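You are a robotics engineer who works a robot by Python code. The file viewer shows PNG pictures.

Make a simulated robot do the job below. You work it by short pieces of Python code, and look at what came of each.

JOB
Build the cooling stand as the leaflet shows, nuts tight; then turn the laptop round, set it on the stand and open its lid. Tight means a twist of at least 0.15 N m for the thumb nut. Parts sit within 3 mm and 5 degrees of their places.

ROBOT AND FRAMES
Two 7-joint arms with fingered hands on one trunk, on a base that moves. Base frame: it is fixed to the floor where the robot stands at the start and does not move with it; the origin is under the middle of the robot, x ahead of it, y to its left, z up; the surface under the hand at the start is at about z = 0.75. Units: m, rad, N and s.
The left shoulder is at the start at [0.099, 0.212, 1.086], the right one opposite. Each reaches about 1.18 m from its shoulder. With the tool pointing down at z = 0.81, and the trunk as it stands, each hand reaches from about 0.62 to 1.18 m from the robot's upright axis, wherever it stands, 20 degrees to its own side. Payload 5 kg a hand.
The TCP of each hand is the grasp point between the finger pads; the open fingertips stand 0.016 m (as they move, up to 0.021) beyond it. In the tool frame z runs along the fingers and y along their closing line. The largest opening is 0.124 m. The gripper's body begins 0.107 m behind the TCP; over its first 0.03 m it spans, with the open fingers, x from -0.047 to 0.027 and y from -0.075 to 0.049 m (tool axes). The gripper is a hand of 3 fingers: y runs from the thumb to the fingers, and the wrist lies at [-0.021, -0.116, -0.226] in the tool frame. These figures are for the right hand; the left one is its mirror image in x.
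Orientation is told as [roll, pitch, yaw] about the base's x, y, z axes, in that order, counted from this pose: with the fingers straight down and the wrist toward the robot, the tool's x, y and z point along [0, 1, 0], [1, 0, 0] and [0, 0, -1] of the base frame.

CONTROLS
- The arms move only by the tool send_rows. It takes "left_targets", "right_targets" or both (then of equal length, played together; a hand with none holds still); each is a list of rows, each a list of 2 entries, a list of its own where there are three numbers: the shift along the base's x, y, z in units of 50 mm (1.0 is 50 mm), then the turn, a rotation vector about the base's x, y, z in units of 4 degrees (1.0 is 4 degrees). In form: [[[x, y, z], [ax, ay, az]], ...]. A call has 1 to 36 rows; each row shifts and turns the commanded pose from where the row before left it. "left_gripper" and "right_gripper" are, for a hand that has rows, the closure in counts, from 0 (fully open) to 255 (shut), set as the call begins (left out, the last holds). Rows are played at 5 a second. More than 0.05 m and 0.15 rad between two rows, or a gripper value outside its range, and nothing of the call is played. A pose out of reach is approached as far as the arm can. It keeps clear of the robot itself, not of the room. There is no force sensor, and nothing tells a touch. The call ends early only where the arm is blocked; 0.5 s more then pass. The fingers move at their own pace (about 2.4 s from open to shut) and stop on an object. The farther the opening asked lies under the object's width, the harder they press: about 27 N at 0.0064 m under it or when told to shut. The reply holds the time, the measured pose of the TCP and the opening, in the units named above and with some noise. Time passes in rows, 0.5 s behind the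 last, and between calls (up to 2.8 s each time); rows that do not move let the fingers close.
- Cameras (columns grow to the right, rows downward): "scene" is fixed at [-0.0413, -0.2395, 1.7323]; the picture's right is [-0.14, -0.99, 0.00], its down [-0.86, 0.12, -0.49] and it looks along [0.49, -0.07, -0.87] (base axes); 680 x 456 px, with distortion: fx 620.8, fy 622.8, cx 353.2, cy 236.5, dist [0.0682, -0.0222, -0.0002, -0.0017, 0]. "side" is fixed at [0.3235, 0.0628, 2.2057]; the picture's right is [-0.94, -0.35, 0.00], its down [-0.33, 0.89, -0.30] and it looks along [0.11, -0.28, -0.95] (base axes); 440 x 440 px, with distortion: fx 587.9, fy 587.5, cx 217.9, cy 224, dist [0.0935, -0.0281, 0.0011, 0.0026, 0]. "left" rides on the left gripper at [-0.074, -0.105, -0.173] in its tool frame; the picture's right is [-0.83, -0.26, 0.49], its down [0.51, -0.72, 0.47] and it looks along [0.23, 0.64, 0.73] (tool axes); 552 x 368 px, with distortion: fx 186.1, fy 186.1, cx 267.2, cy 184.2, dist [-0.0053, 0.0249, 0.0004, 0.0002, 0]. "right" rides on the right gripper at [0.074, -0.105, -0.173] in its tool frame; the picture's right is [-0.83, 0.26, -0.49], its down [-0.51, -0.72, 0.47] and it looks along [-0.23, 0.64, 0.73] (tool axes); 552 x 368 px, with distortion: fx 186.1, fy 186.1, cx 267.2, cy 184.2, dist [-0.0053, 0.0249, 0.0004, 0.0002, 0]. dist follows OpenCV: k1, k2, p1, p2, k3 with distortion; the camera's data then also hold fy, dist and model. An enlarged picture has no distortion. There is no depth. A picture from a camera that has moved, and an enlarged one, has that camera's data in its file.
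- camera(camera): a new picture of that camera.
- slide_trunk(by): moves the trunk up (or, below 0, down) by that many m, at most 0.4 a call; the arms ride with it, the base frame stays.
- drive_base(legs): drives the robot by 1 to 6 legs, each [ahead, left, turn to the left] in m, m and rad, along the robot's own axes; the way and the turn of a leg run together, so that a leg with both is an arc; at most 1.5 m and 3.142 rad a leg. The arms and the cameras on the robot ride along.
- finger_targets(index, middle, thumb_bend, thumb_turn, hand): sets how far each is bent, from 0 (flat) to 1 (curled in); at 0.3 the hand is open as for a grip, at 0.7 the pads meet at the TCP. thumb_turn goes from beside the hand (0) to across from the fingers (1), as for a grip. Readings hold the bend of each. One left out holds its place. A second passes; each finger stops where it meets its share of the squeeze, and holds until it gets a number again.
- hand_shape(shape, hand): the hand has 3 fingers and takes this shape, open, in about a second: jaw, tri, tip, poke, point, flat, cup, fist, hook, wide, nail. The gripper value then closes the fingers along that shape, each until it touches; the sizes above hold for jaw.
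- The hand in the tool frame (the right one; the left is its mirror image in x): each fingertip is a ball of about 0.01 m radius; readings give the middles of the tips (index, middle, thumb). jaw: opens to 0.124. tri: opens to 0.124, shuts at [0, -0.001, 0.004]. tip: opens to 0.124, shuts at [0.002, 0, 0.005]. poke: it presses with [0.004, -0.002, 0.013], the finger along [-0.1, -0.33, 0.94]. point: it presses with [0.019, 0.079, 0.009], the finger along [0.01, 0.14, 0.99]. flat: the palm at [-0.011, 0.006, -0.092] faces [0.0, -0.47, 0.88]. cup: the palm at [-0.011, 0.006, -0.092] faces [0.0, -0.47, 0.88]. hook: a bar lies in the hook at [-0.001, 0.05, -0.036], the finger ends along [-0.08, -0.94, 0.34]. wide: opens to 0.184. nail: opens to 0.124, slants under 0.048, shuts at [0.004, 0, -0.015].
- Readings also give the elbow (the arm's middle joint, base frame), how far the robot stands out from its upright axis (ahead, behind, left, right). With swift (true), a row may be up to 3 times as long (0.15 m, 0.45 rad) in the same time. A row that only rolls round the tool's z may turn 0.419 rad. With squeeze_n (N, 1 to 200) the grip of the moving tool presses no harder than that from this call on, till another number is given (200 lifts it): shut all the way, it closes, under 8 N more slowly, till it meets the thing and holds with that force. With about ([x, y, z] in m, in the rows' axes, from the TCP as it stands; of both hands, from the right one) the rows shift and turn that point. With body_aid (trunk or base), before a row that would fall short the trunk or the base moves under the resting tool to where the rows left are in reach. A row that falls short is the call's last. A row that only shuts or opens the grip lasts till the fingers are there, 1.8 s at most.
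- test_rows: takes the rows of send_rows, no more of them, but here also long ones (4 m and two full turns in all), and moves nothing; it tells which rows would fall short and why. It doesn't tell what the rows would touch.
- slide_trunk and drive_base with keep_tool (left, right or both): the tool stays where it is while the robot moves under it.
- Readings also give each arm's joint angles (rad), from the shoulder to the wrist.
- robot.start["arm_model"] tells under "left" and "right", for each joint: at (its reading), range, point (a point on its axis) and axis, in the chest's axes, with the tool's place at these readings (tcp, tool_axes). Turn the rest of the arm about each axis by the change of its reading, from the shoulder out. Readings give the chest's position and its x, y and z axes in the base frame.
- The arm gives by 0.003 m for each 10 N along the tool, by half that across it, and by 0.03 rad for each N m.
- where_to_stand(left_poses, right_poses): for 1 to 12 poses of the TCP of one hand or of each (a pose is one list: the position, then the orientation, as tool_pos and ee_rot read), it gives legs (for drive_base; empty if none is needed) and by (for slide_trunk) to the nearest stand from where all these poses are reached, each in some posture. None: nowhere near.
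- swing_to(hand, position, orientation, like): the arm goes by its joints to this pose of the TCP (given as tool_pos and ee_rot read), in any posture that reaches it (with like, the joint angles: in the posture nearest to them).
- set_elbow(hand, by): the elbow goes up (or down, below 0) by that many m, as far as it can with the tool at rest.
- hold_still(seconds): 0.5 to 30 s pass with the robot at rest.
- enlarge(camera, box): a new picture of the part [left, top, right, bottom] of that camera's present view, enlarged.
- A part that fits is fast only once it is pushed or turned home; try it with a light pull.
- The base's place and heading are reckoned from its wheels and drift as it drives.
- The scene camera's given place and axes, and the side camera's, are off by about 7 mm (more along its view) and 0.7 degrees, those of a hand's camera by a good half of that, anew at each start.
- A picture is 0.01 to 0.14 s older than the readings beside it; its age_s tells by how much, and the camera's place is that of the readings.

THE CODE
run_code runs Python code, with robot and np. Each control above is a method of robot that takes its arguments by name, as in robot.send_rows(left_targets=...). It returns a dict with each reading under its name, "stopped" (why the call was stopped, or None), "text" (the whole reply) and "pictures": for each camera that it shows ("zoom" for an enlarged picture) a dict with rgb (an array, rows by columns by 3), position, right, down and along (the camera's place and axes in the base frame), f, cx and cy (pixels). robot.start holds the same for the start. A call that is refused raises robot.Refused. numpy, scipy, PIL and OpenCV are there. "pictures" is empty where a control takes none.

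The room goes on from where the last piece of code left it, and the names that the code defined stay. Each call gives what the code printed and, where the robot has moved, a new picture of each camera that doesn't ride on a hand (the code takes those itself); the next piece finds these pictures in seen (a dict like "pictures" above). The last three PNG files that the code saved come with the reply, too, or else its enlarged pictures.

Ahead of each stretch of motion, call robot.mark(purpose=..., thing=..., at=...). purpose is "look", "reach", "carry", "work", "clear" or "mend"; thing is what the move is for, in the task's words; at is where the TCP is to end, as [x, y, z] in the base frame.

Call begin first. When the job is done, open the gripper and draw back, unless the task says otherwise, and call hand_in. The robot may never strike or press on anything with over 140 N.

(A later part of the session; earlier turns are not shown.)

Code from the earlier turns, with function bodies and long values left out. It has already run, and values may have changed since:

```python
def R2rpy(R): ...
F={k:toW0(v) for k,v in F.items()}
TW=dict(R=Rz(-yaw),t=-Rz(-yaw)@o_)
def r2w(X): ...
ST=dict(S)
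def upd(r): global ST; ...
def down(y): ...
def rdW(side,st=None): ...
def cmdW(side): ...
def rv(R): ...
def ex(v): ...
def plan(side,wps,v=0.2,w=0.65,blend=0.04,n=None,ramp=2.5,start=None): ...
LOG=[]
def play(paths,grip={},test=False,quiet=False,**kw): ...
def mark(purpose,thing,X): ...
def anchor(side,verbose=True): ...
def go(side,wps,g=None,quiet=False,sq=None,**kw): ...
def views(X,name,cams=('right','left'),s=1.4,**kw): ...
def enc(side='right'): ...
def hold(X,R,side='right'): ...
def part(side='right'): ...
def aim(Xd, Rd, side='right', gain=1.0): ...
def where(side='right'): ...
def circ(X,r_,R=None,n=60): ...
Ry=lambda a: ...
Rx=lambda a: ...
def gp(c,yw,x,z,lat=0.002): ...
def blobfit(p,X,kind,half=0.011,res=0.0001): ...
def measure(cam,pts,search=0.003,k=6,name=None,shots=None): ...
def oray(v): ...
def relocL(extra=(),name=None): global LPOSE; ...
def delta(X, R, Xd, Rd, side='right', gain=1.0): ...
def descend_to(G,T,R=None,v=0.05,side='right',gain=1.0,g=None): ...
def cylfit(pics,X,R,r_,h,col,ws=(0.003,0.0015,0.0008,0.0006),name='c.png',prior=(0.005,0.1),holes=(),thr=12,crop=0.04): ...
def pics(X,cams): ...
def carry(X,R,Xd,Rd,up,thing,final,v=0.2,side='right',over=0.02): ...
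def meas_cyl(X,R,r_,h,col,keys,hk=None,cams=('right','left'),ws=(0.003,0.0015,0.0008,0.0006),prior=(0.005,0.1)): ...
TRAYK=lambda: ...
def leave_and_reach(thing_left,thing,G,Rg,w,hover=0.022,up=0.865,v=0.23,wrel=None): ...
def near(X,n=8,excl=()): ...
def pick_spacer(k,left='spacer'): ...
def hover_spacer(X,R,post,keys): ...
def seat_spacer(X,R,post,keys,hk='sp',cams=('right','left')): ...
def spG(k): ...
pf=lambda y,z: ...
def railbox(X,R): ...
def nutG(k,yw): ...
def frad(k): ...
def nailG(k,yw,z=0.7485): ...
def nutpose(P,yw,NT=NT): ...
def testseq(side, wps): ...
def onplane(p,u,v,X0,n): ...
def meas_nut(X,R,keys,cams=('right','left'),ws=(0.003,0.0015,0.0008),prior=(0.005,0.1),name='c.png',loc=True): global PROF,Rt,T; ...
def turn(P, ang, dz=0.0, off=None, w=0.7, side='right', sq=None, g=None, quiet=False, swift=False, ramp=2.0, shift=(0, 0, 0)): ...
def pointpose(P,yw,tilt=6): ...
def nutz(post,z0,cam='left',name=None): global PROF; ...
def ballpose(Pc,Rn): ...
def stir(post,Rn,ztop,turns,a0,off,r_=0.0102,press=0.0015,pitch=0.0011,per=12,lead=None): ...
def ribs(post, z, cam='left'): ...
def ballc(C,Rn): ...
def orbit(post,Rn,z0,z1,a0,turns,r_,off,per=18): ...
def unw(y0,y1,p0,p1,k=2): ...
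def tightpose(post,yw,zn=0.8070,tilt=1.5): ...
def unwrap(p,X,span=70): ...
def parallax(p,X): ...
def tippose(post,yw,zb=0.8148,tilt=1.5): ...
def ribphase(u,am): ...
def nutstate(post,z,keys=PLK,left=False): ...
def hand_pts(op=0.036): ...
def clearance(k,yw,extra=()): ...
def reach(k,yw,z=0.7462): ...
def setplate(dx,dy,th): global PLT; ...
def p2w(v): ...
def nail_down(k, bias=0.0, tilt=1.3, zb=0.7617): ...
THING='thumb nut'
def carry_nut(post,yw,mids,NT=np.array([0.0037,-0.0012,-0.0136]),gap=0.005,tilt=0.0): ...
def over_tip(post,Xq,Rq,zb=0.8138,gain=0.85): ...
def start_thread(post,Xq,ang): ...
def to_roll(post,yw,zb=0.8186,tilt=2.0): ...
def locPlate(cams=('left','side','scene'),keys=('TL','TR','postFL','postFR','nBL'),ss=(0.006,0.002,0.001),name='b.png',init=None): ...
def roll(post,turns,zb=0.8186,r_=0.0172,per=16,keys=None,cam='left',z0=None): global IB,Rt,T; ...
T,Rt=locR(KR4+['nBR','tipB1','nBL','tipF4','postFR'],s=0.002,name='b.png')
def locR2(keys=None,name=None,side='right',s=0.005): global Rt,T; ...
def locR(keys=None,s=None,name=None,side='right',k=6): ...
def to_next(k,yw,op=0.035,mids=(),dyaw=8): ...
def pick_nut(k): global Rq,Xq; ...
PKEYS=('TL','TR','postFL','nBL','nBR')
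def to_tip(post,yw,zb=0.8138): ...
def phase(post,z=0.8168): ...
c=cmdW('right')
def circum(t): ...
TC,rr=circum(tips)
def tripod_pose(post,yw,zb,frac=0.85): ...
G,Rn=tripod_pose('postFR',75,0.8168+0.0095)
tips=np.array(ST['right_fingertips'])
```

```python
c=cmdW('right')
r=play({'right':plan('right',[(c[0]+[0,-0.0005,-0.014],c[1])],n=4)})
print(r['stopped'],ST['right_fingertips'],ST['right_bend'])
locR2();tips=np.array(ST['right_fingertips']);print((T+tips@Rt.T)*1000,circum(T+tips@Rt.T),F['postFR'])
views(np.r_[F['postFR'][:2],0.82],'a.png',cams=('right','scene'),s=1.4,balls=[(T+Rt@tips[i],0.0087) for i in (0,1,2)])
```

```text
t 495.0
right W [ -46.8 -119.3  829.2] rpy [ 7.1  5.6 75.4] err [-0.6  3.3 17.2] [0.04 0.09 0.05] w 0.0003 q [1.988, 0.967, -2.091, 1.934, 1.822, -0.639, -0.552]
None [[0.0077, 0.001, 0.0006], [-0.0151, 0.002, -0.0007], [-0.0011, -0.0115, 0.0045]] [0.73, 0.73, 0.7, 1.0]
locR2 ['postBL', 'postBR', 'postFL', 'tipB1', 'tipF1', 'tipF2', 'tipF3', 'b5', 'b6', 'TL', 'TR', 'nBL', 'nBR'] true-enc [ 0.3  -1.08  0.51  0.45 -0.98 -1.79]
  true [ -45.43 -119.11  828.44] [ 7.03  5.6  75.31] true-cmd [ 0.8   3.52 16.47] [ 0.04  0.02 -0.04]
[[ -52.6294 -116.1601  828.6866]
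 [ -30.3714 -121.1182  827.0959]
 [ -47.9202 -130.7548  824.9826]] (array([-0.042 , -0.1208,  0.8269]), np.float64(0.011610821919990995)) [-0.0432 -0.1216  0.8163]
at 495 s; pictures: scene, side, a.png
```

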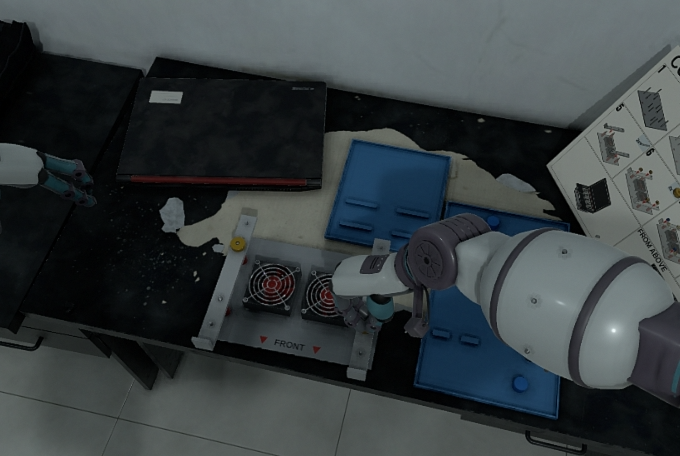

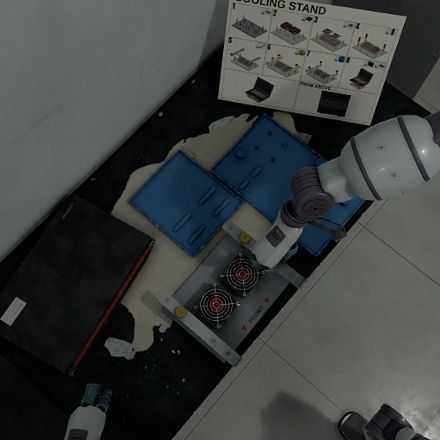

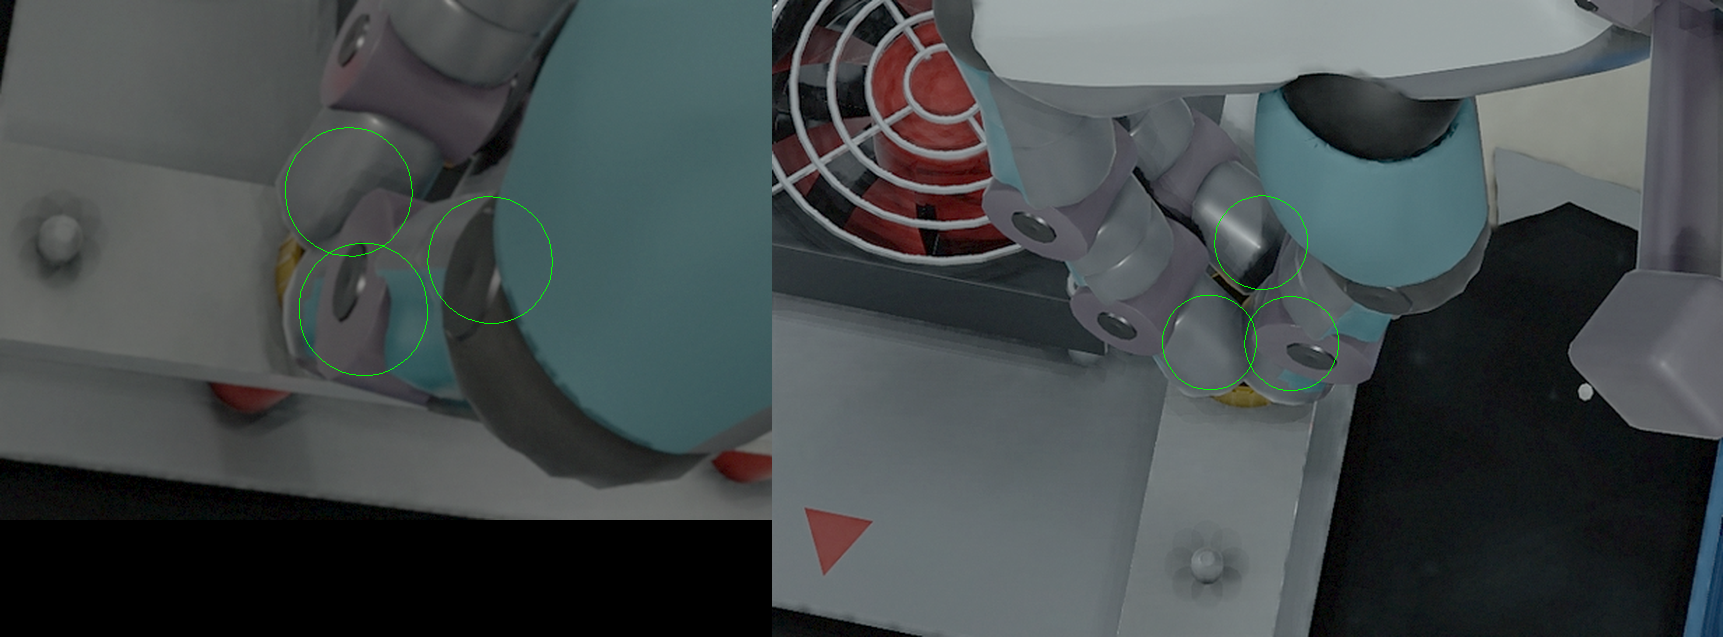

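```python
c=cmdW('right');off=(T-c[0])*[1,1,0];t0=np.array(ST['right_fingertips']);W0=T+t0@Rt.T
r=turn(F['postFR'],-40,w=0.74,ramp=1.2,off=off,shift=(0.0008,-0.003,0))
print(r['stopped'],ST['right_fingertips'],ST['right_bend'])
relocL();locPlate(name=None,keys=PKEYS);locR2();tips=np.array(ST['right_fingertips']);W1=T+tips@Rt.T;print(W1*1000,F['postFR'])
ang=lambda W:np.degrees(np.arctan2((W-F['postFR'])[:,1],(W-F['postFR'])[:,0]));print('tips turned',ang(W1)-ang(W0),'deflection',((tips-t0)*1000).round(1))
views(np.r_[F['postFR'][:2],0.82],'a.png',cams=('right','left'),s=1.4,balls=[(T+Rt@tips[i],0.0087) for i in (0,1,2)])
```

```text
t 496.7
right W [ -44.1 -123.7  828.8] rpy [ 7.1  5.8 35.7] err [-0.8  1.1 16.8] [-0.02  0.15  0.35] w 0.0008 q [1.916, 1.063, -2.032, 2.103, 1.007, -0.632, 0.707]
None [[0.0077, 0.0011, -0.0006], [-0.0151, 0.002, -0.0007], [-0.0014, -0.0102, 0.0026]] [0.73, 0.73, 0.69, 1.0]
left [-1.74  0.24  0.44 -0.1  -0.1   0.02] {'b1': 0.04, 'b2': 0.03, 'b3': 0.02, 'b4': 0.02, 'b6': 0.15}
plate [ 3.91 -0.45] deg 1.35 inliers [('le', 'TR', 0.09), ('le', 'postFL', 0.26), ('si', 'TL', 0.08), ('si', 'TR', 0.02), ('si', 'postFL', 0.06), ('si', 'nBL', 0.09), ('si', 'nBR', 0.03), ('sc', 'TL', 0.03), ('sc', 'TR', 0.03), ('sc', 'postFL', 0.08), ('sc', 'nBL', 0.05)]
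locR2 ['c2', 'postBL', 'postBR', 'tipB1', 'tipB2', 'tipF1', 'tipF2', 'tipF3', 'tipF4', 'b4', 'b5', 'b6', 'TL', 'TR', 'nBL'] true-enc [ 0.62 -0.82 -1.43  0.79  1.14 -2.82]
  true [ -41.64 -123.3   827.45] [ 7.09  5.81 35.62] true-cmd [ 1.67  1.47 15.48] [-0.03  0.2   0.27]
[[ -45.026  -116.4163  828.8801]
 [ -31.3363 -134.4565  826.0865]
 [ -49.4885 -130.237   825.7473]] [-0.0432 -0.1215  0.8163]
tips turned [-40.8666 -49.2628  -8.7656] deflection [[ 0.   0.1 -1.2]
 [ 0.   0.   0. ]
 [-0.3  1.3 -1.9]]
at 497 s; pictures: scene, side, a.png
```

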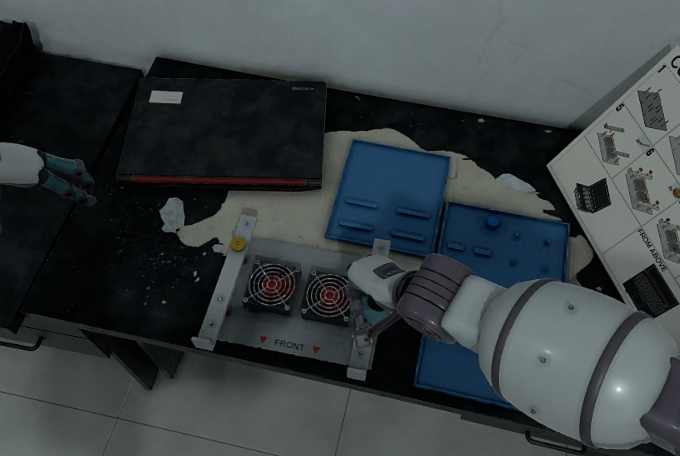

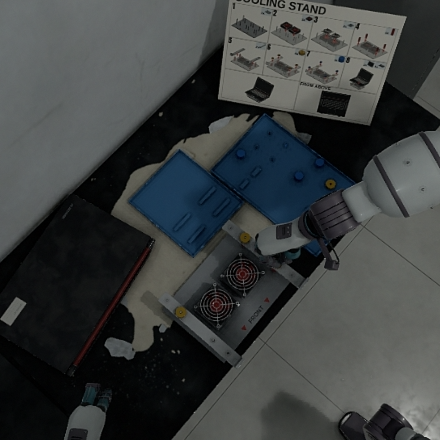

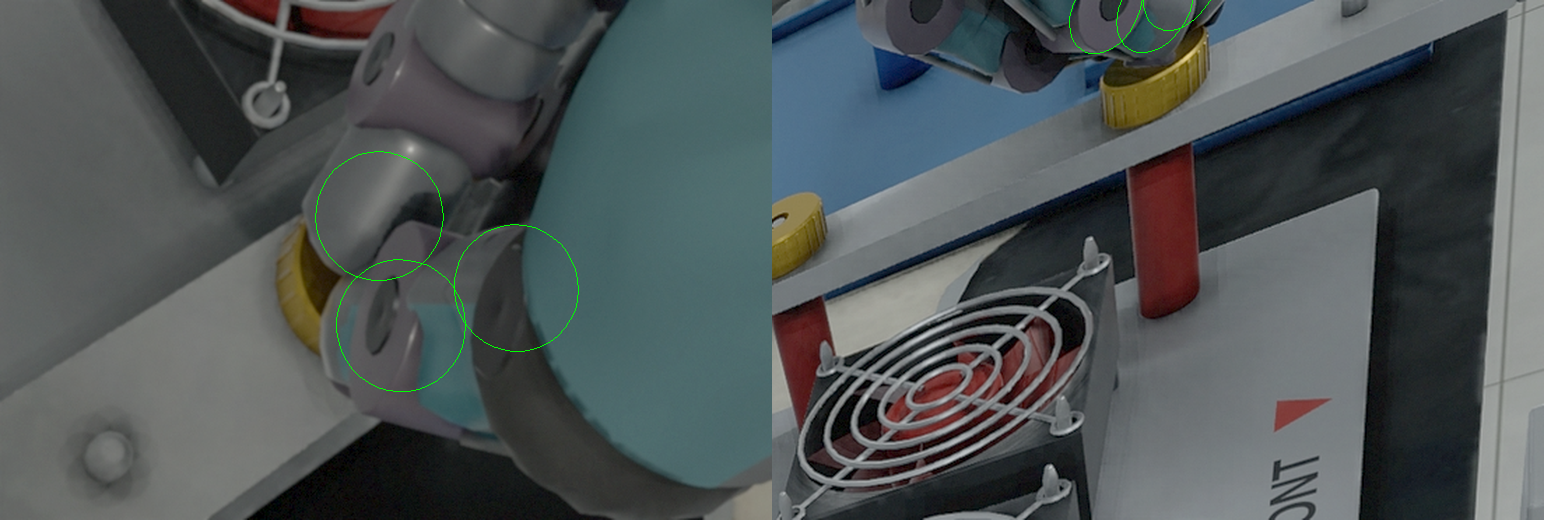

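```python
import inspect
c=cmdW('right');print((c[0]*1000).round(1),np.degrees(R2rpy(c[1])).round(1))
mark('clear',THING,[c[0][0],c[0][1],0.842])
play({'right':[(np.r_[c[0][:2],z],c[1]) for z in (0.820,0.829,0.837,0.841,0.842)]})
print(ST['right_fingertips'],ST['right_bend'])
relocL();locPlate(name=None,keys=PKEYS);locR2()
im=phase('postFR');im.save('a.png')
```

```text
[ -43.3 -124.8  812. ] [ 7.   5.6 35.3]
t 498.0
right W [ -44.  -125.4  844.2] rpy [ 7.1  5.9 35.6] err [-0.7 -0.7  2.2] [-0.04  0.28  0.23] w 0.0034 q [1.941, 1.077, -2.032, 2.126, 1.026, -0.651, 0.702]
[[0.0076, 0.0058, 0.0035], [-0.0151, 0.002, -0.0007], [-0.0008, -0.0113, 0.0028]] [0.71, 0.73, 0.7, 1.0]
left [ 1.81 -0.09 -0.03 -0.04  0.06  0.08] {'b1': 0.02, 'b2': 0.01, 'b3': 0.07, 'b4': 0.11, 'b6': 0.03}
plate [ 3.94 -0.47] deg 1.36 inliers [('le', 'postFL', 0.3), ('le', 'nBL', 0.26), ('si', 'TL', 0.1), ('si', 'TR', 0.06), ('si', 'postFL', 0.08), ('si', 'nBL', 0.03), ('si', 'nBR', 0.01), ('sc', 'TL', 0.05), ('sc', 'TR', 0.04), ('sc', 'postFL', 0.06), ('sc', 'nBL', 0.06)]
locR2 ['c2', 'postBL', 'tipB1', 'tipB2', 'tipB3', 'tipF1', 'tipF2', 'tipF3', 'tipF4', 'b4', 'b5', 'b6', 'TL', 'TR', 'nBL', 'nFR'] true-enc [ 0.74 -0.61 -0.61 -0.48 -1.33 -1.57]
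  true [ -42.83 -125.02  842.98] [ 7.09  5.86 35.51] true-cmd [ 0.47 -0.25  0.98] [-0.06  0.23  0.15]
rib phase 13.3 az -172.6
at 498 s; pictures: scene, side, b.png, a.png
```

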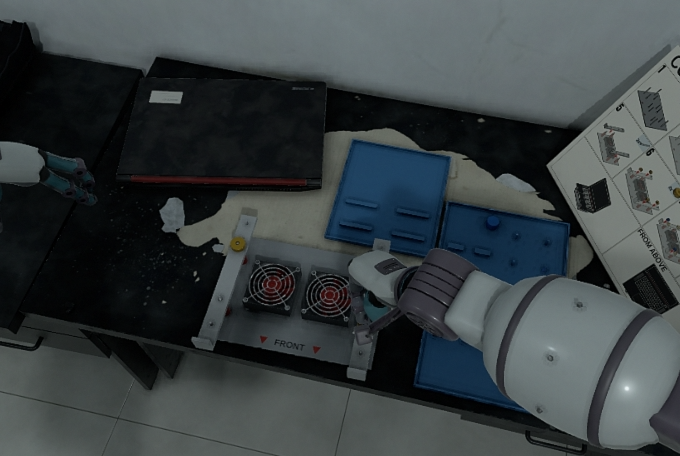

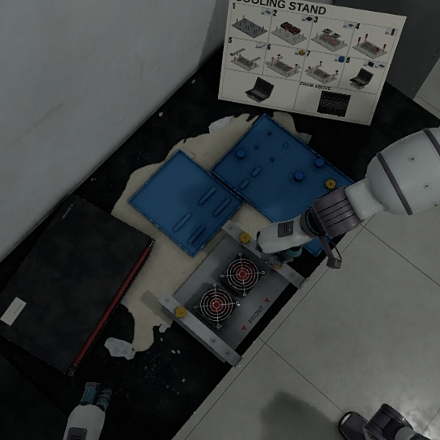

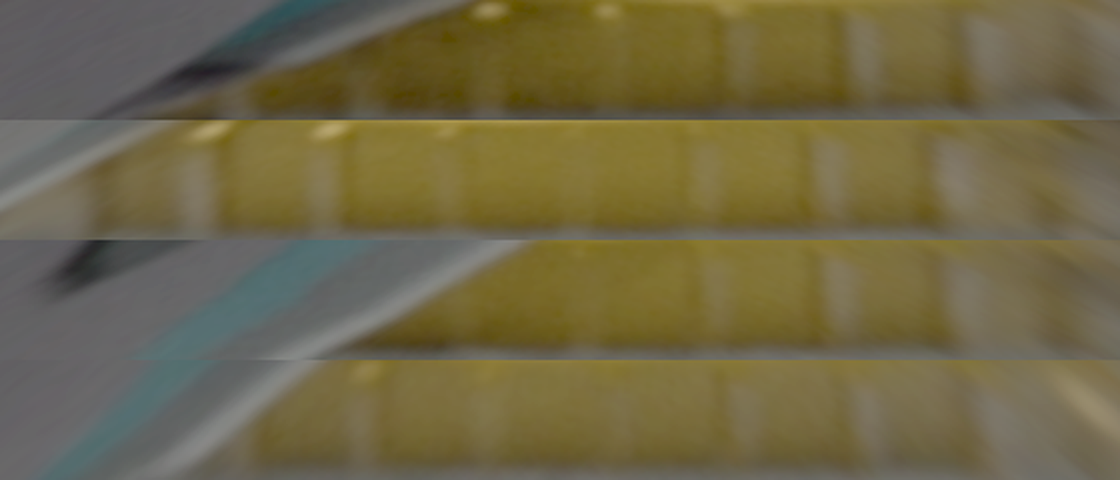

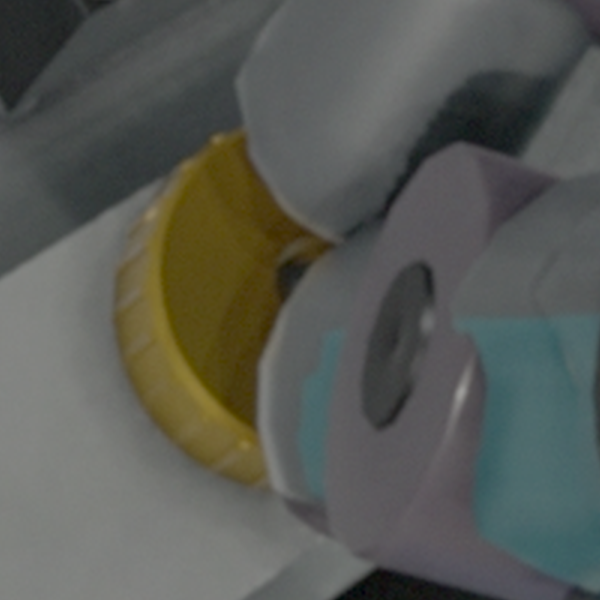

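```python
for C_,S_ in LOG[-34:]:
    Tt,Rr=rdW('right',S_);cc=(r2w(C_['right'][0]),TW['R']@C_['right'][1])
    print(S_['time_s'],'cmd',(cc[0]*1000).round(1),'yaw %.1f'%np.degrees(R2rpy(cc[1]))[2],'err',((Tt-cc[0])*1000).round(1),np.degrees(rv(Rr@cc[1].T)).round(2),(np.array(S_['right_fingertips'])*1000).round(1).tolist(),S_['right_bend'])
```

```text
343.7 cmd [  54.7 -130.4  851.4] yaw -99.7 err [-2.9 -0.9  1.3] [-0.01 -0.18  0.06] [[0.4, 28.2, 5.3], [-11.8, -4.6, -56.9], [-0.9, -29.0, 2.5]] [0.57, 0.93, 0.58, 1.0]
348.2 cmd [   3.7 -345.7  772.2] yaw -30.0 err [-2.8 -1.4  1.3] [ 0.03 -0.01 -0.29] [[3.5, 26.4, -14.0], [-13.7, -5.2, -57.0], [3.3, -28.4, -16.6]] [0.7, 0.93, 0.5, 1.0]
349.3 cmd [   4.  -346.6  746.4] yaw -30.2 err [-1.7 -0.8  0.5] [ 0.31  0.01 -0.05] [[3.5, 26.4, -14.0], [-13.7, -5.2, -57.0], [3.3, -28.4, -16.6]] [0.7, 0.93, 0.5, 1.0]
351.2 cmd [   4.  -346.6  746.4] yaw -30.2 err [-1.6 -0.7  0.7] [ 0.31  0.01 -0.05] [[4.2, 17.5, -14.5], [-13.3, -4.1, -67.9], [2.9, -23.0, -16.7]] [0.73, 0.99, 0.5, 1.0]
354.5 cmd [ -45.1 -125.3  817.7] yaw -33.0 err [-1.7 -1.   0.2] [-0.04  0.08 -0.05] [[4.2, 17.5, -14.5], [-12.9, -2.6, -69.0], [2.9, -23.0, -16.7]] [0.73, 1.0, 0.5, 1.0]
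355.4 cmd [ -45.1 -124.9  811. ] yaw -33.0 err [-2.5 -0.6  0.5] [ 0.44  0.18 -0.03] [[4.2, 17.5, -14.5], [-12.9, -2.6, -69.0], [2.9, -23.0, -16.7]] [0.73, 1.0, 0.5, 1.0]
356.1 cmd [ -45.  -125.   808.5] yaw -33.0 err [-2.1 -0.6  1.2] [ 0.34  0.24 -0.03] [[4.2, 17.5, -14.5], [-12.9, -2.6, -69.0], [2.9, -23.0, -16.7]] [0.73, 1.0, 0.5, 1.0]
358.3 cmd [ -48.9 -122.3  807.7] yaw -93.0 err [-2.1 -0.6  1.4] [ 0.39 -0.37 -0.08] [[4.2, 17.5, -14.5], [-12.9, -2.6, -69.0], [2.9, -23.0, -16.7]] [0.73, 1.0, 0.5, 1.0]
360.7 cmd [ -49.  -122.4  836.1] yaw -92.9 err [-2.2 -0.4  0.3] [-0.05  0.38  0.41] [[4.2, 28.0, -13.4], [-13.2, -4.0, -57.4], [2.4, -27.9, -16.2]] [0.7, 0.93, 0.5, 1.0]
363.2 cmd [-76.4 -89.9 821.6] yaw -45.0 err [-2.9 -0.5 -0.2] [-0.23  0.09  0.2 ] [[-0.9, 69.8, 2.8], [-13.2, -4.0, -57.4], [-0.2, -71.2, 2.0]] [0.31, 0.93, 0.34, 0.97]
377.7 cmd [-84.  -84.1 819.1] yaw -45.0 err [ 2.3 -1.6  1.7] [ 0.01 -0.49  0.88] [[2.0, 69.3, 3.8], [-13.2, -4.0, -57.4], [-0.2, -71.2, 2.0]] [0.32, 0.93, 0.34, 0.97]
384.6 cmd [-84.  -84.1 819.1] yaw -45.0 err [-1.8  0.1  1. ] [ 0.01 -0.25  0.36] [[-1.5, 73.7, 2.1], [-13.2, -4.0, -57.4], [-0.2, -71.2, 2.0]] [0.28, 0.93, 0.34, 0.97]
405.2 cmd [-111.3  -79.5  819.1] yaw -45.0 err [-3.3 -0.7  1.3] [-0.11 -0.21 -0.28] [[-0.4, 67.1, 3.2], [-13.2, -4.0, -57.4], [-0.2, -71.2, 2.0]] [0.33, 0.93, 0.34, 0.97]
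424.2 cmd [-103.1  -86.   818.2] yaw -45.0 err [-2.6  0.7  2.5] [-0.27 -0.45 -0.22] [[-0.6, 55.4, 6.1], [-13.2, -4.0, -57.4], [-0.2, -71.2, 2.0]] [0.39, 0.93, 0.34, 0.97]
430.7 cmd [-90.  -85.6 818.2] yaw -45.0 err [-0.2 -0.5  0.3] [-0.03 -0.21  0.07] [[0.0, 70.9, 3.3], [-13.2, -4.0, -57.4], [-0.2, -71.2, 2.0]] [0.29, 0.93, 0.34, 0.97]
450.1 cmd [ -47.8 -119.8  818.5] yaw -68.0 err [-1.7  0.8  0.5] [ 0.05 -0.27  0.13] [[0.2, 54.3, 4.8], [-13.2, -4.0, -57.4], [-0.4, -30.6, 4.1]] [0.41, 0.93, 0.51, 1.0]
452.3 cmd [ -48.6 -120.5  818.4] yaw -65.0 err [-0.1  1.9  5.1] [-0.11 -0.86 -0.17] [[1.3, 16.9, 6.1], [-12.3, -5.1, -55.6], [-0.7, -18.5, 3.8]] [0.63, 0.93, 0.66, 1.0]
454.3 cmd [ -49.  -120.9  817.4] yaw -98.0 err [-0.3 -1.5 12.4] [-0.88 -0.55  3.27] [[3.9, 7.0, 3.7], [-13.4, -3.1, -71.1], [-1.8, -11.8, 2.1]] [0.7, 1.0, 0.68, 1.0]
460.7 cmd [ -46.7 -118.8  845.7] yaw 108.0 err [-0.1  0.2  2.3] [0.24 0.29 2.89] [[0.9, 26.8, 5.5], [-12.9, -4.2, -57.5], [-1.1, -27.7, 4.1]] [0.58, 0.93, 0.59, 1.0]
461.9 cmd [ -46.5 -118.8  819.5] yaw 107.0 err [-0.7 -0.1  0.3] [-0.22 -0.11  0.1 ] [[0.9, 26.8, 5.5], [-12.9, -4.2, -57.5], [-1.1, -27.7, 4.1]] [0.58, 0.93, 0.59, 1.0]
463.8 cmd [ -46.8 -118.3  820. ] yaw 107.0 err [-1.8  1.2 10. ] [-0.31 -0.2   0.27] [[2.8, 8.9, 3.0], [-13.5, -3.9, -65.1], [-0.2, -11.0, 1.7]] [0.7, 0.98, 0.68, 1.0]
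465.4 cmd [ -46.8 -118.3  819.5] yaw 107.0 err [-3.2  0.2  1.1] [-0.15 -0.15  0.1 ] [[1.3, 27.5, 5.0], [-12.3, -4.6, -57.4], [-0.5, -28.4, 4.0]] [0.58, 0.93, 0.59, 1.0]
467.1 cmd [ -46.3 -118.5  819.2] yaw 107.0 err [-1.6 -1.4  2.6] [-0.11 -0.26  0.1 ] [[3.6, 17.7, 3.9], [-13.3, -4.1, -67.3], [0.2, -17.5, 3.2]] [0.66, 0.99, 0.64, 1.0]
468.2 cmd [ -46.2 -118.8  816.7] yaw 95.0 err [-2.2  0.3  4.4] [-0.05  0.    0.02] [[1.1, 18.1, 5.1], [-13.2, -3.7, -63.4], [0.2, -19.8, 3.1]] [0.64, 0.96, 0.63, 1.0]
474.2 cmd [ -45.2 -118.3  833.5] yaw 100.0 err [-3.1 -1.8 -3.4] [-0.29  0.08  0.05] [[3.4, 10.3, 4.1], [-12.4, -2.3, -71.2], [-3.4, -9.0, 1.3]] [0.7, 1.0, 0.67, 1.0]
475.4 cmd [ -44.7 -121.2  811.5] yaw 100.0 err [-3.5  3.  17.2] [-0.18 -0.54 -0.12] [[4.5, 8.9, 2.8], [-12.4, -2.3, -71.2], [-3.2, -10.5, 0.8]] [0.71, 1.0, 0.66, 1.0]
477.4 cmd [ -41.7 -120.5  811.5] yaw 40.0 err [-2.7  6.8 16.5] [-0.39 -0.12  0.75] [[5.0, 6.3, 1.9], [-12.4, -2.3, -71.2], [-12.9, -12.3, 0.3]] [0.71, 1.0, 0.65, 1.0]
479.3 cmd [ -42.5 -118.4  838. ] yaw 40.0 err [-1.3 -0.7  0.9] [-0.42  0.09  0.07] [[2.2, 16.6, 5.5], [-13.5, -3.5, -56.8], [-0.8, -16.8, 4.2]] [0.64, 0.93, 0.66, 1.0]
483.9 cmd [ -42.9 -120.6  838.5] yaw 75.0 err [-3.4  1.3  1.1] [ 0.21 -0.11  0.02] [[11.6, 63.6, 6.2], [-12.8, 15.3, 4.7], [0.1, -33.4, 4.1]] [0.33, 0.66, 0.52, 1.0]
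490.3 cmd [ -42.9 -120.6  838.5] yaw 75.0 err [-3.4  1.3  1. ] [ 0.21 -0.11  0.02] [[11.8, 15.1, 5.8], [-11.2, 5.6, 4.6], [-0.1, -7.7, 3.5]] [0.66, 0.71, 0.7, 1.0]
493.8 cmd [ -46.2 -122.1  826. ] yaw 75.3 err [-1.   1.4  5.2] [-0.11  0.19 -0.01] [[8.5, 4.1, 1.5], [-15.1, 2.0, -0.7], [-1.1, -11.5, 4.5]] [0.72, 0.73, 0.7, 1.0]
495.0 cmd [ -46.2 -122.6  812. ] yaw 75.3 err [-0.6  3.3 17.2] [0.04 0.09 0.05] [[7.7, 1.0, 0.6], [-15.1, 2.0, -0.7], [-1.1, -11.5, 4.5]] [0.73, 0.73, 0.7, 1.0]
496.7 cmd [ -43.3 -124.8  812. ] yaw 35.3 err [-0.8  1.1 16.8] [-0.02  0.15  0.35] [[7.7, 1.1, -0.6], [-15.1, 2.0, -0.7], [-1.4, -10.2, 2.6]] [0.73, 0.73, 0.69, 1.0]
498.0 cmd [ -43.3 -124.8  842. ] yaw 35.3 err [-0.7 -0.7  2.2] [-0.04  0.28  0.23] [[7.6, 5.8, 3.5], [-15.1, 2.0, -0.7], [-0.8, -11.3, 2.8]] [0.71, 0.73, 0.7, 1.0]
at 498 s; pictures: none, as the robot has not moved
```

```python
print(THING)
anchor('right',False)
G,Rg=tripod_pose('postBR',35,0.8168+0.0083)
mark('reach',THING,G)
r=upd(robot.finger_targets(index=0.67,middle=0.67,thumb_bend=0.685,hand='right'))
tips=np.array(ST['right_fingertips']);print(tips*1000,ST['right_bend'],circum(tips))
G,Rg=tripod_pose('postBR',35,0.8168+0.0083)
print((G*1000).round(1),np.degrees(R2rpy(Rg)).round(1))
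go('right',[(G+[-0.02,0,0.012],Rg,0.02),(G+[0,0,0.008],Rg)],v=0.15)
locR2();tips=np.array(ST['right_fingertips']);B=T+tips@Rt.T;print((B*1000).round(1),circum(B),F['postBR'])
im=phase('postBR');im.save('a.png')
```

```text
thumb nut
[[  7.6  14.6   5.6]
 [-14.9  13.7   4.4]
 [ -0.4 -13.4   3.5]] [0.67, 0.68, 0.68, 1.0] (array([-0.0032,  0.0025,  0.0045]), np.float64(0.016180307306994064))
[  52.9 -118.4  829.4] [ 2.5 -2.9 34.9]
t 500.5
right W [  51.3 -118.7  838. ] rpy [ 2.5 -2.8 34.9] err [-1.6 -0.3  0.6] [-0.05  0.1  -0.08] w 0.0144 q [1.892, 1.002, -1.972, 1.974, 0.869, -0.545, 0.757]
locR2 ['postBL', 'postFL', 'postFR', 'tipB1', 'tipB2', 'tipB3', 'tipB4', 'tipF1', 'tipF2', 'tipF3', 'tipF4', 'b4', 'b5', 'b6', 'TL', 'TR', 'nBL', 'nFR'] true-enc [ 0.84 -0.54  0.29  0.84 -0.86 -2.43]
  true [  52.27 -118.53  836.89] [ 2.49 -2.82 34.85] true-cmd [-0.64 -0.15 -0.56] [-0.06  0.11 -0.08]
[[  60.  -103.6  832.3]
 [  72.1 -122.6  832.5]
 [  41.6 -126.3  832.7]] (array([ 0.0562, -0.1194,  0.8325]), np.float64(0.01620109084691677)) [ 0.0569 -0.1192  0.8163]
rib phase 3.8 az -175.0
at 500 s; pictures: scene, side, b.png, a.png
```

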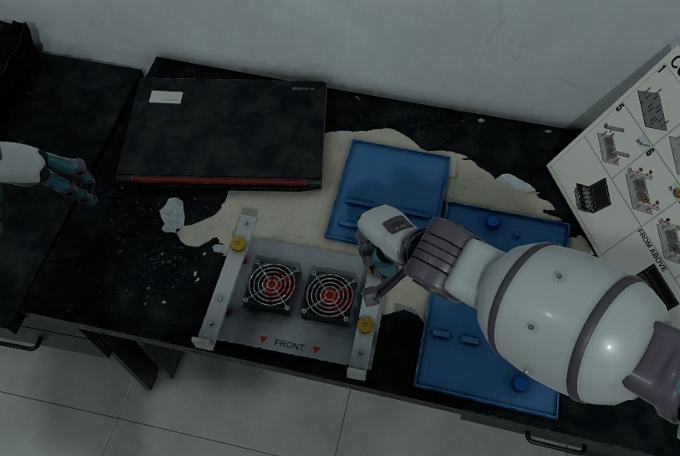

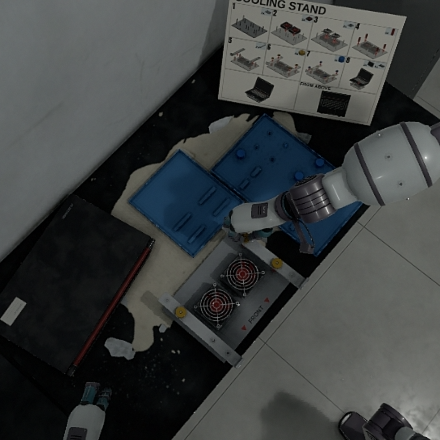

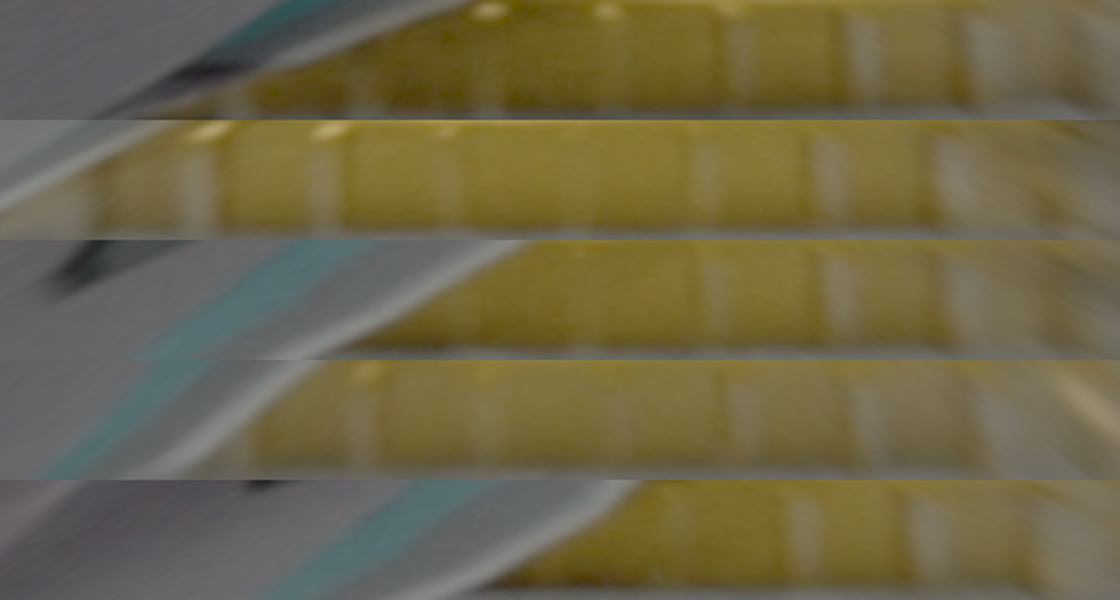

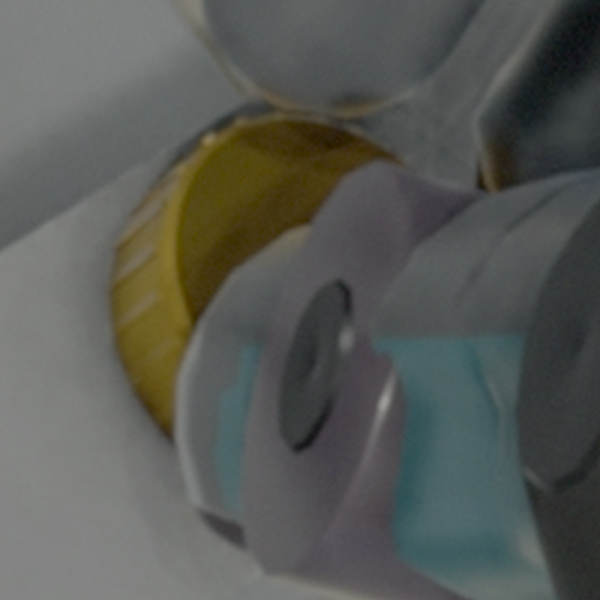

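```python
def st3(lab=''):
    locR2();tips=np.array(ST['right_fingertips']);B=T+tips@Rt.T
    print(lab,'tool',(tips*1000).round(1).tolist(),ST['right_bend']);return B
def rel(B,post):
    d=B-np.r_[F[post][:2],0.8168];print('  r',(np.hypot(d[:,0],d[:,1])*1000).round(1),'ang',np.degrees(np.arctan2(d[:,1],d[:,0])).round(1),'h',(d[:,2]*1000).round(1))
c=cmdW('right');d=np.array([0.0005,0.0002,0])
mark('work',THING,c[0]+d-[0,0,0.008])
play({'right':[(c[0]+d-[0,0,h],c[1]) for h in (0.004,0.008,0.012,0.017,0.021)]})
B=st3();rel(B,'postBR')
im=phase('postBR');im.save('a.png')
```

```text
t 502.0
right W [  52.6 -118.2  831.5] rpy [ 2.  -3.6 35.1] err [-0.8 -0.  15. ] [ 0.   -0.77  0.12] w 0.0133 q [1.873, 0.991, -1.974, 1.958, 0.829, -0.527, 0.78]
locR2 ['postBL', 'postFR', 'tipB1', 'tipB2', 'tipB4', 'tipF1', 'tipF2', 'tipF3', 'tipF4', 'b4', 'b5', 'b6', 'TL', 'TR', 'nBL', 'nFR'] true-enc [ 0.83 -0.68  0.6   0.2  -0.75 -1.21]
  true [  54.43 -117.46  830.45] [ 1.98 -3.54 35.  ] true-cmd [ 1.02  0.72 14.01] [-0.06 -0.78  0.04]
 tool [[7.6, 14.6, 5.6], [-14.3, 13.0, 3.4], [-1.0, -12.9, 4.1]] [0.67, 0.69, 0.69, 1.0]
  r [17.5 16.7 13.8] ang [  72.4   -7.8 -153.3] h [ 9.2 10.6  8.7]
rib phase 4.7 az -175.3
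at 502 s; pictures: scene, side, b.png, a.png
```

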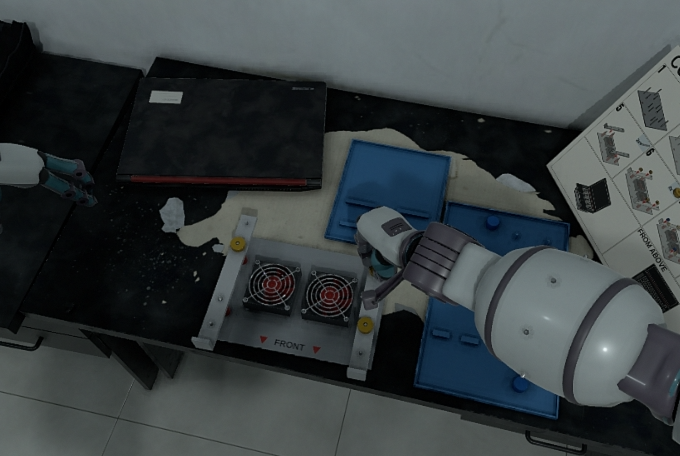

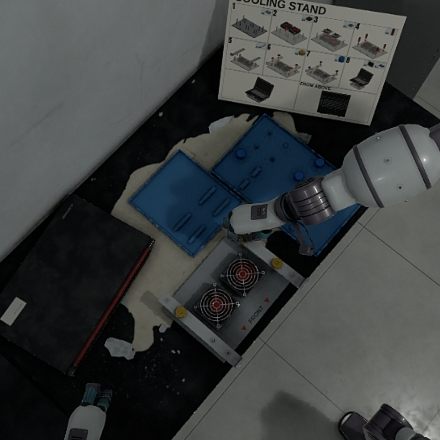

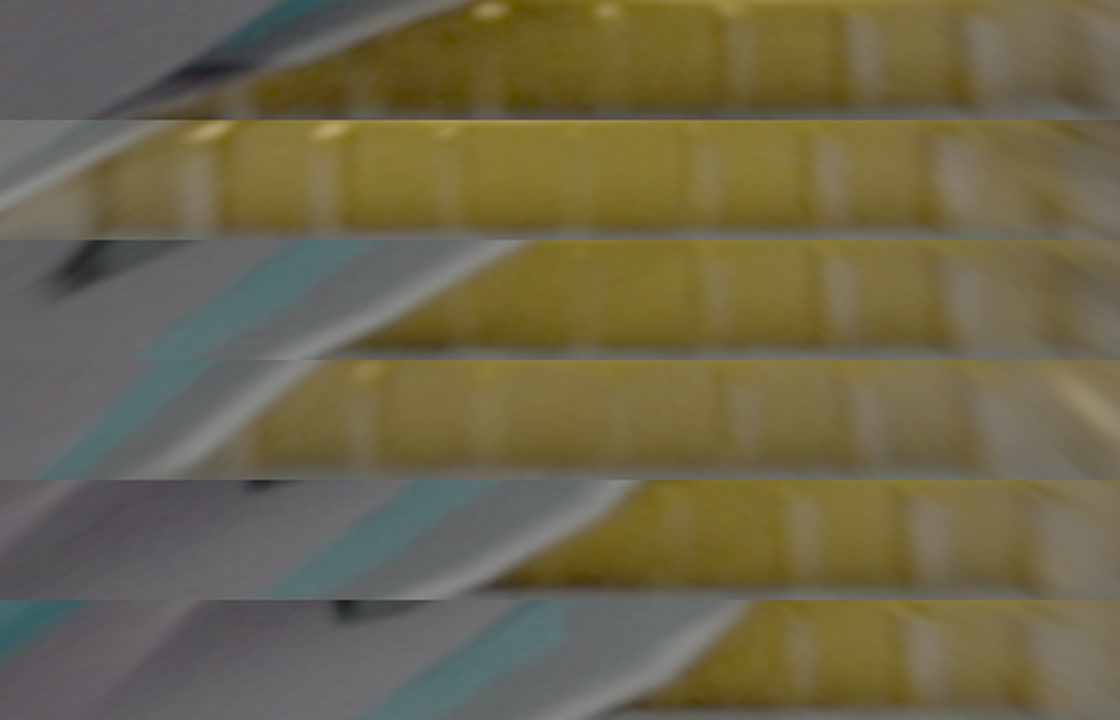

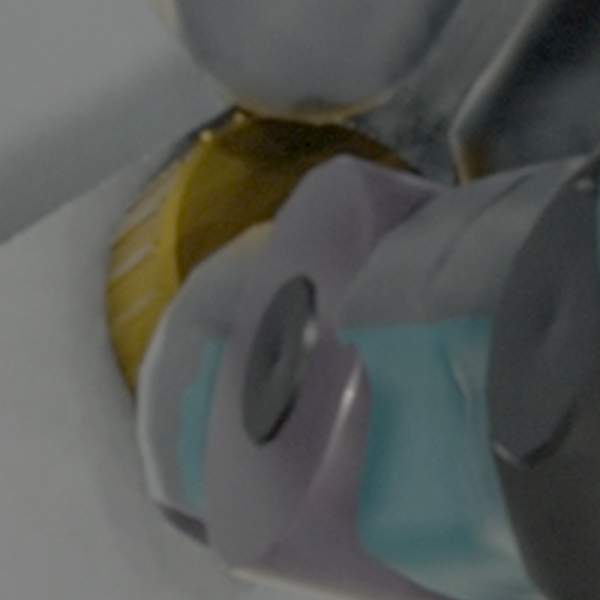

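```python
c=cmdW('right');mark('work',THING,T)
turn(F['postBR'],-25,off=[0,0,0],w=0.6,shift=(-0.0012,-0.0008,0),ramp=1.2)
B=st3();rel(B,'postBR')
im=phase('postBR');im.save('a.png')
```

```text
t 503.3
right W [  53.5 -114.8  832. ] rpy [ 2.4 -3.9 10.3] err [ 0.5  2.8 15.5] [ 0.06 -1.01  0.33] w 0.0142 q [1.703, 0.977, -1.789, 2.051, 0.503, -0.911, 1.332]
locR2 ['c2', 'postBL', 'postFR', 'tipB1', 'tipB2', 'tipB3', 'tipF1', 'tipF2', 'tipF3', 'tipF4', 'TL', 'TR', 'nBL', 'nFR'] true-enc [ 1.39  0.57  0.14  0.36  1.64 -0.14]
  true [  54.49 -115.38  830.39] [ 2.36 -4.   10.21] true-cmd [ 1.51  2.23 13.94] [ 0.07 -1.06  0.27]
 tool [[7.6, 14.6, 5.6], [-14.5, 14.9, 2.5], [-3.4, -13.5, 4.4]] [0.67, 0.68, 0.69, 1.0]
  r [17.9 16.8 14.9] ang [  52.4  -27.  -173.6] h [ 9.3 11.5  8.1]
rib phase 12.7 az 160.2
at 503 s; pictures: scene, side, b.png, a.png
```

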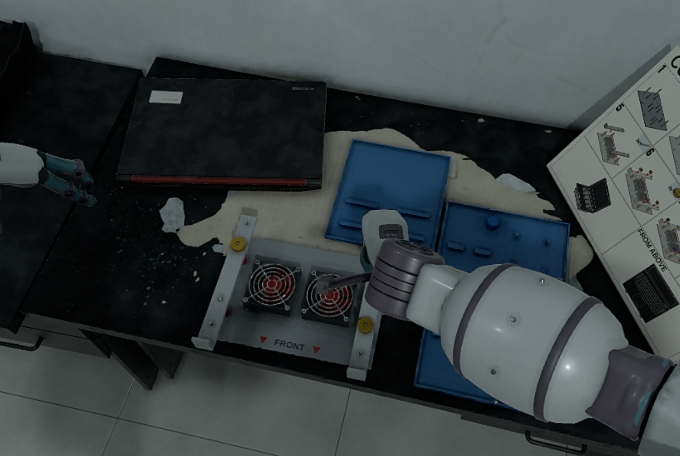

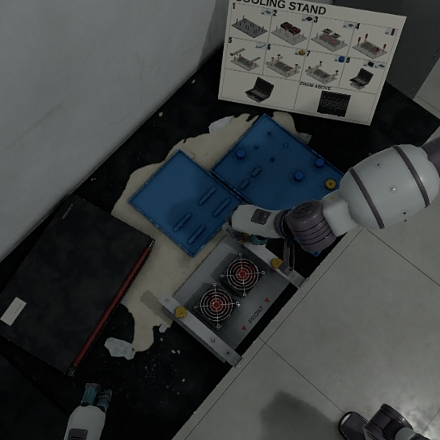

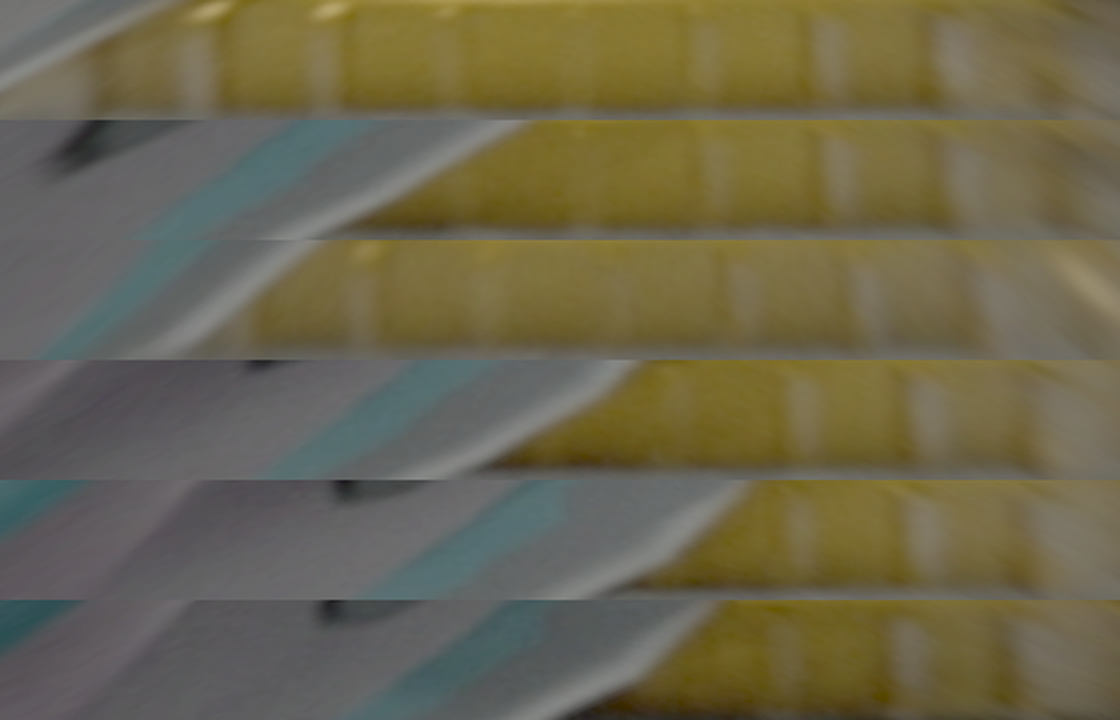

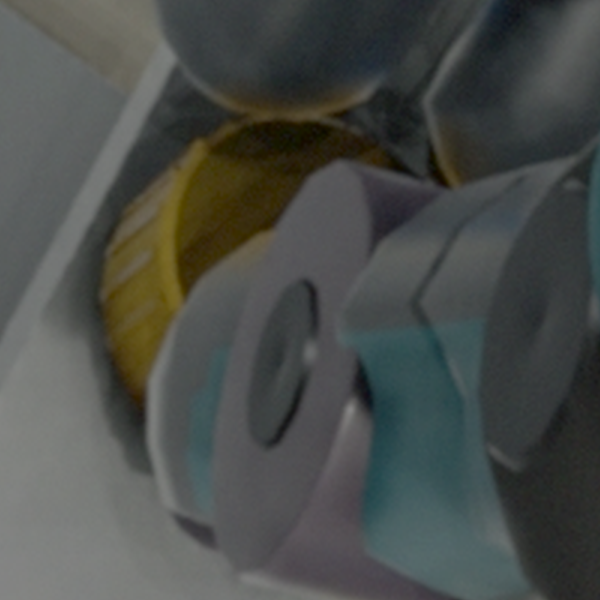

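```python
turn(F['postBR'],-25,off=[0,0,0],w=0.6,shift=(-0.001,-0.0012,0),ramp=1.2)
B=st3();rel(B,'postBR')
im=phase('postBR');im.save('a.png')
```

```text
t 504.7
right W [  53.2 -115.7  829.8] rpy [  2.7  -3.8 -14.9] err [ 0.2  1.6 13.3] [-0.01 -0.87  0.14] w 0.0132 q [1.63, 0.888, -1.709, 2.072, 0.443, -1.309, 1.71]
locR2 ['n4', 'c3', 'postFR', 'tipB1', 'tipB2', 'tipB3', 'tipB4', 'tipF2', 'tipF3', 'nFR'] true-enc [ 1.82 -0.25 -0.63 -0.48  0.7   0.6 ]
  true [  54.75 -116.01  829.17] [  2.69  -3.65 -14.96] true-cmd [ 1.73  1.3  12.73] [ 0.02 -0.74  0.12]
 tool [[7.6, 14.6, 5.6], [-15.6, 11.0, 2.2], [1.6, -13.0, 4.0]] [0.67, 0.7, 0.68, 1.0]
  r [15.9 15.4 16.2] ang [ 25.9 -72.3 149.5] h [ 8.1 10.2  7.6]
rib phase 13.8 az 136.0
at 505 s; pictures: scene, side, b.png, a.png
```

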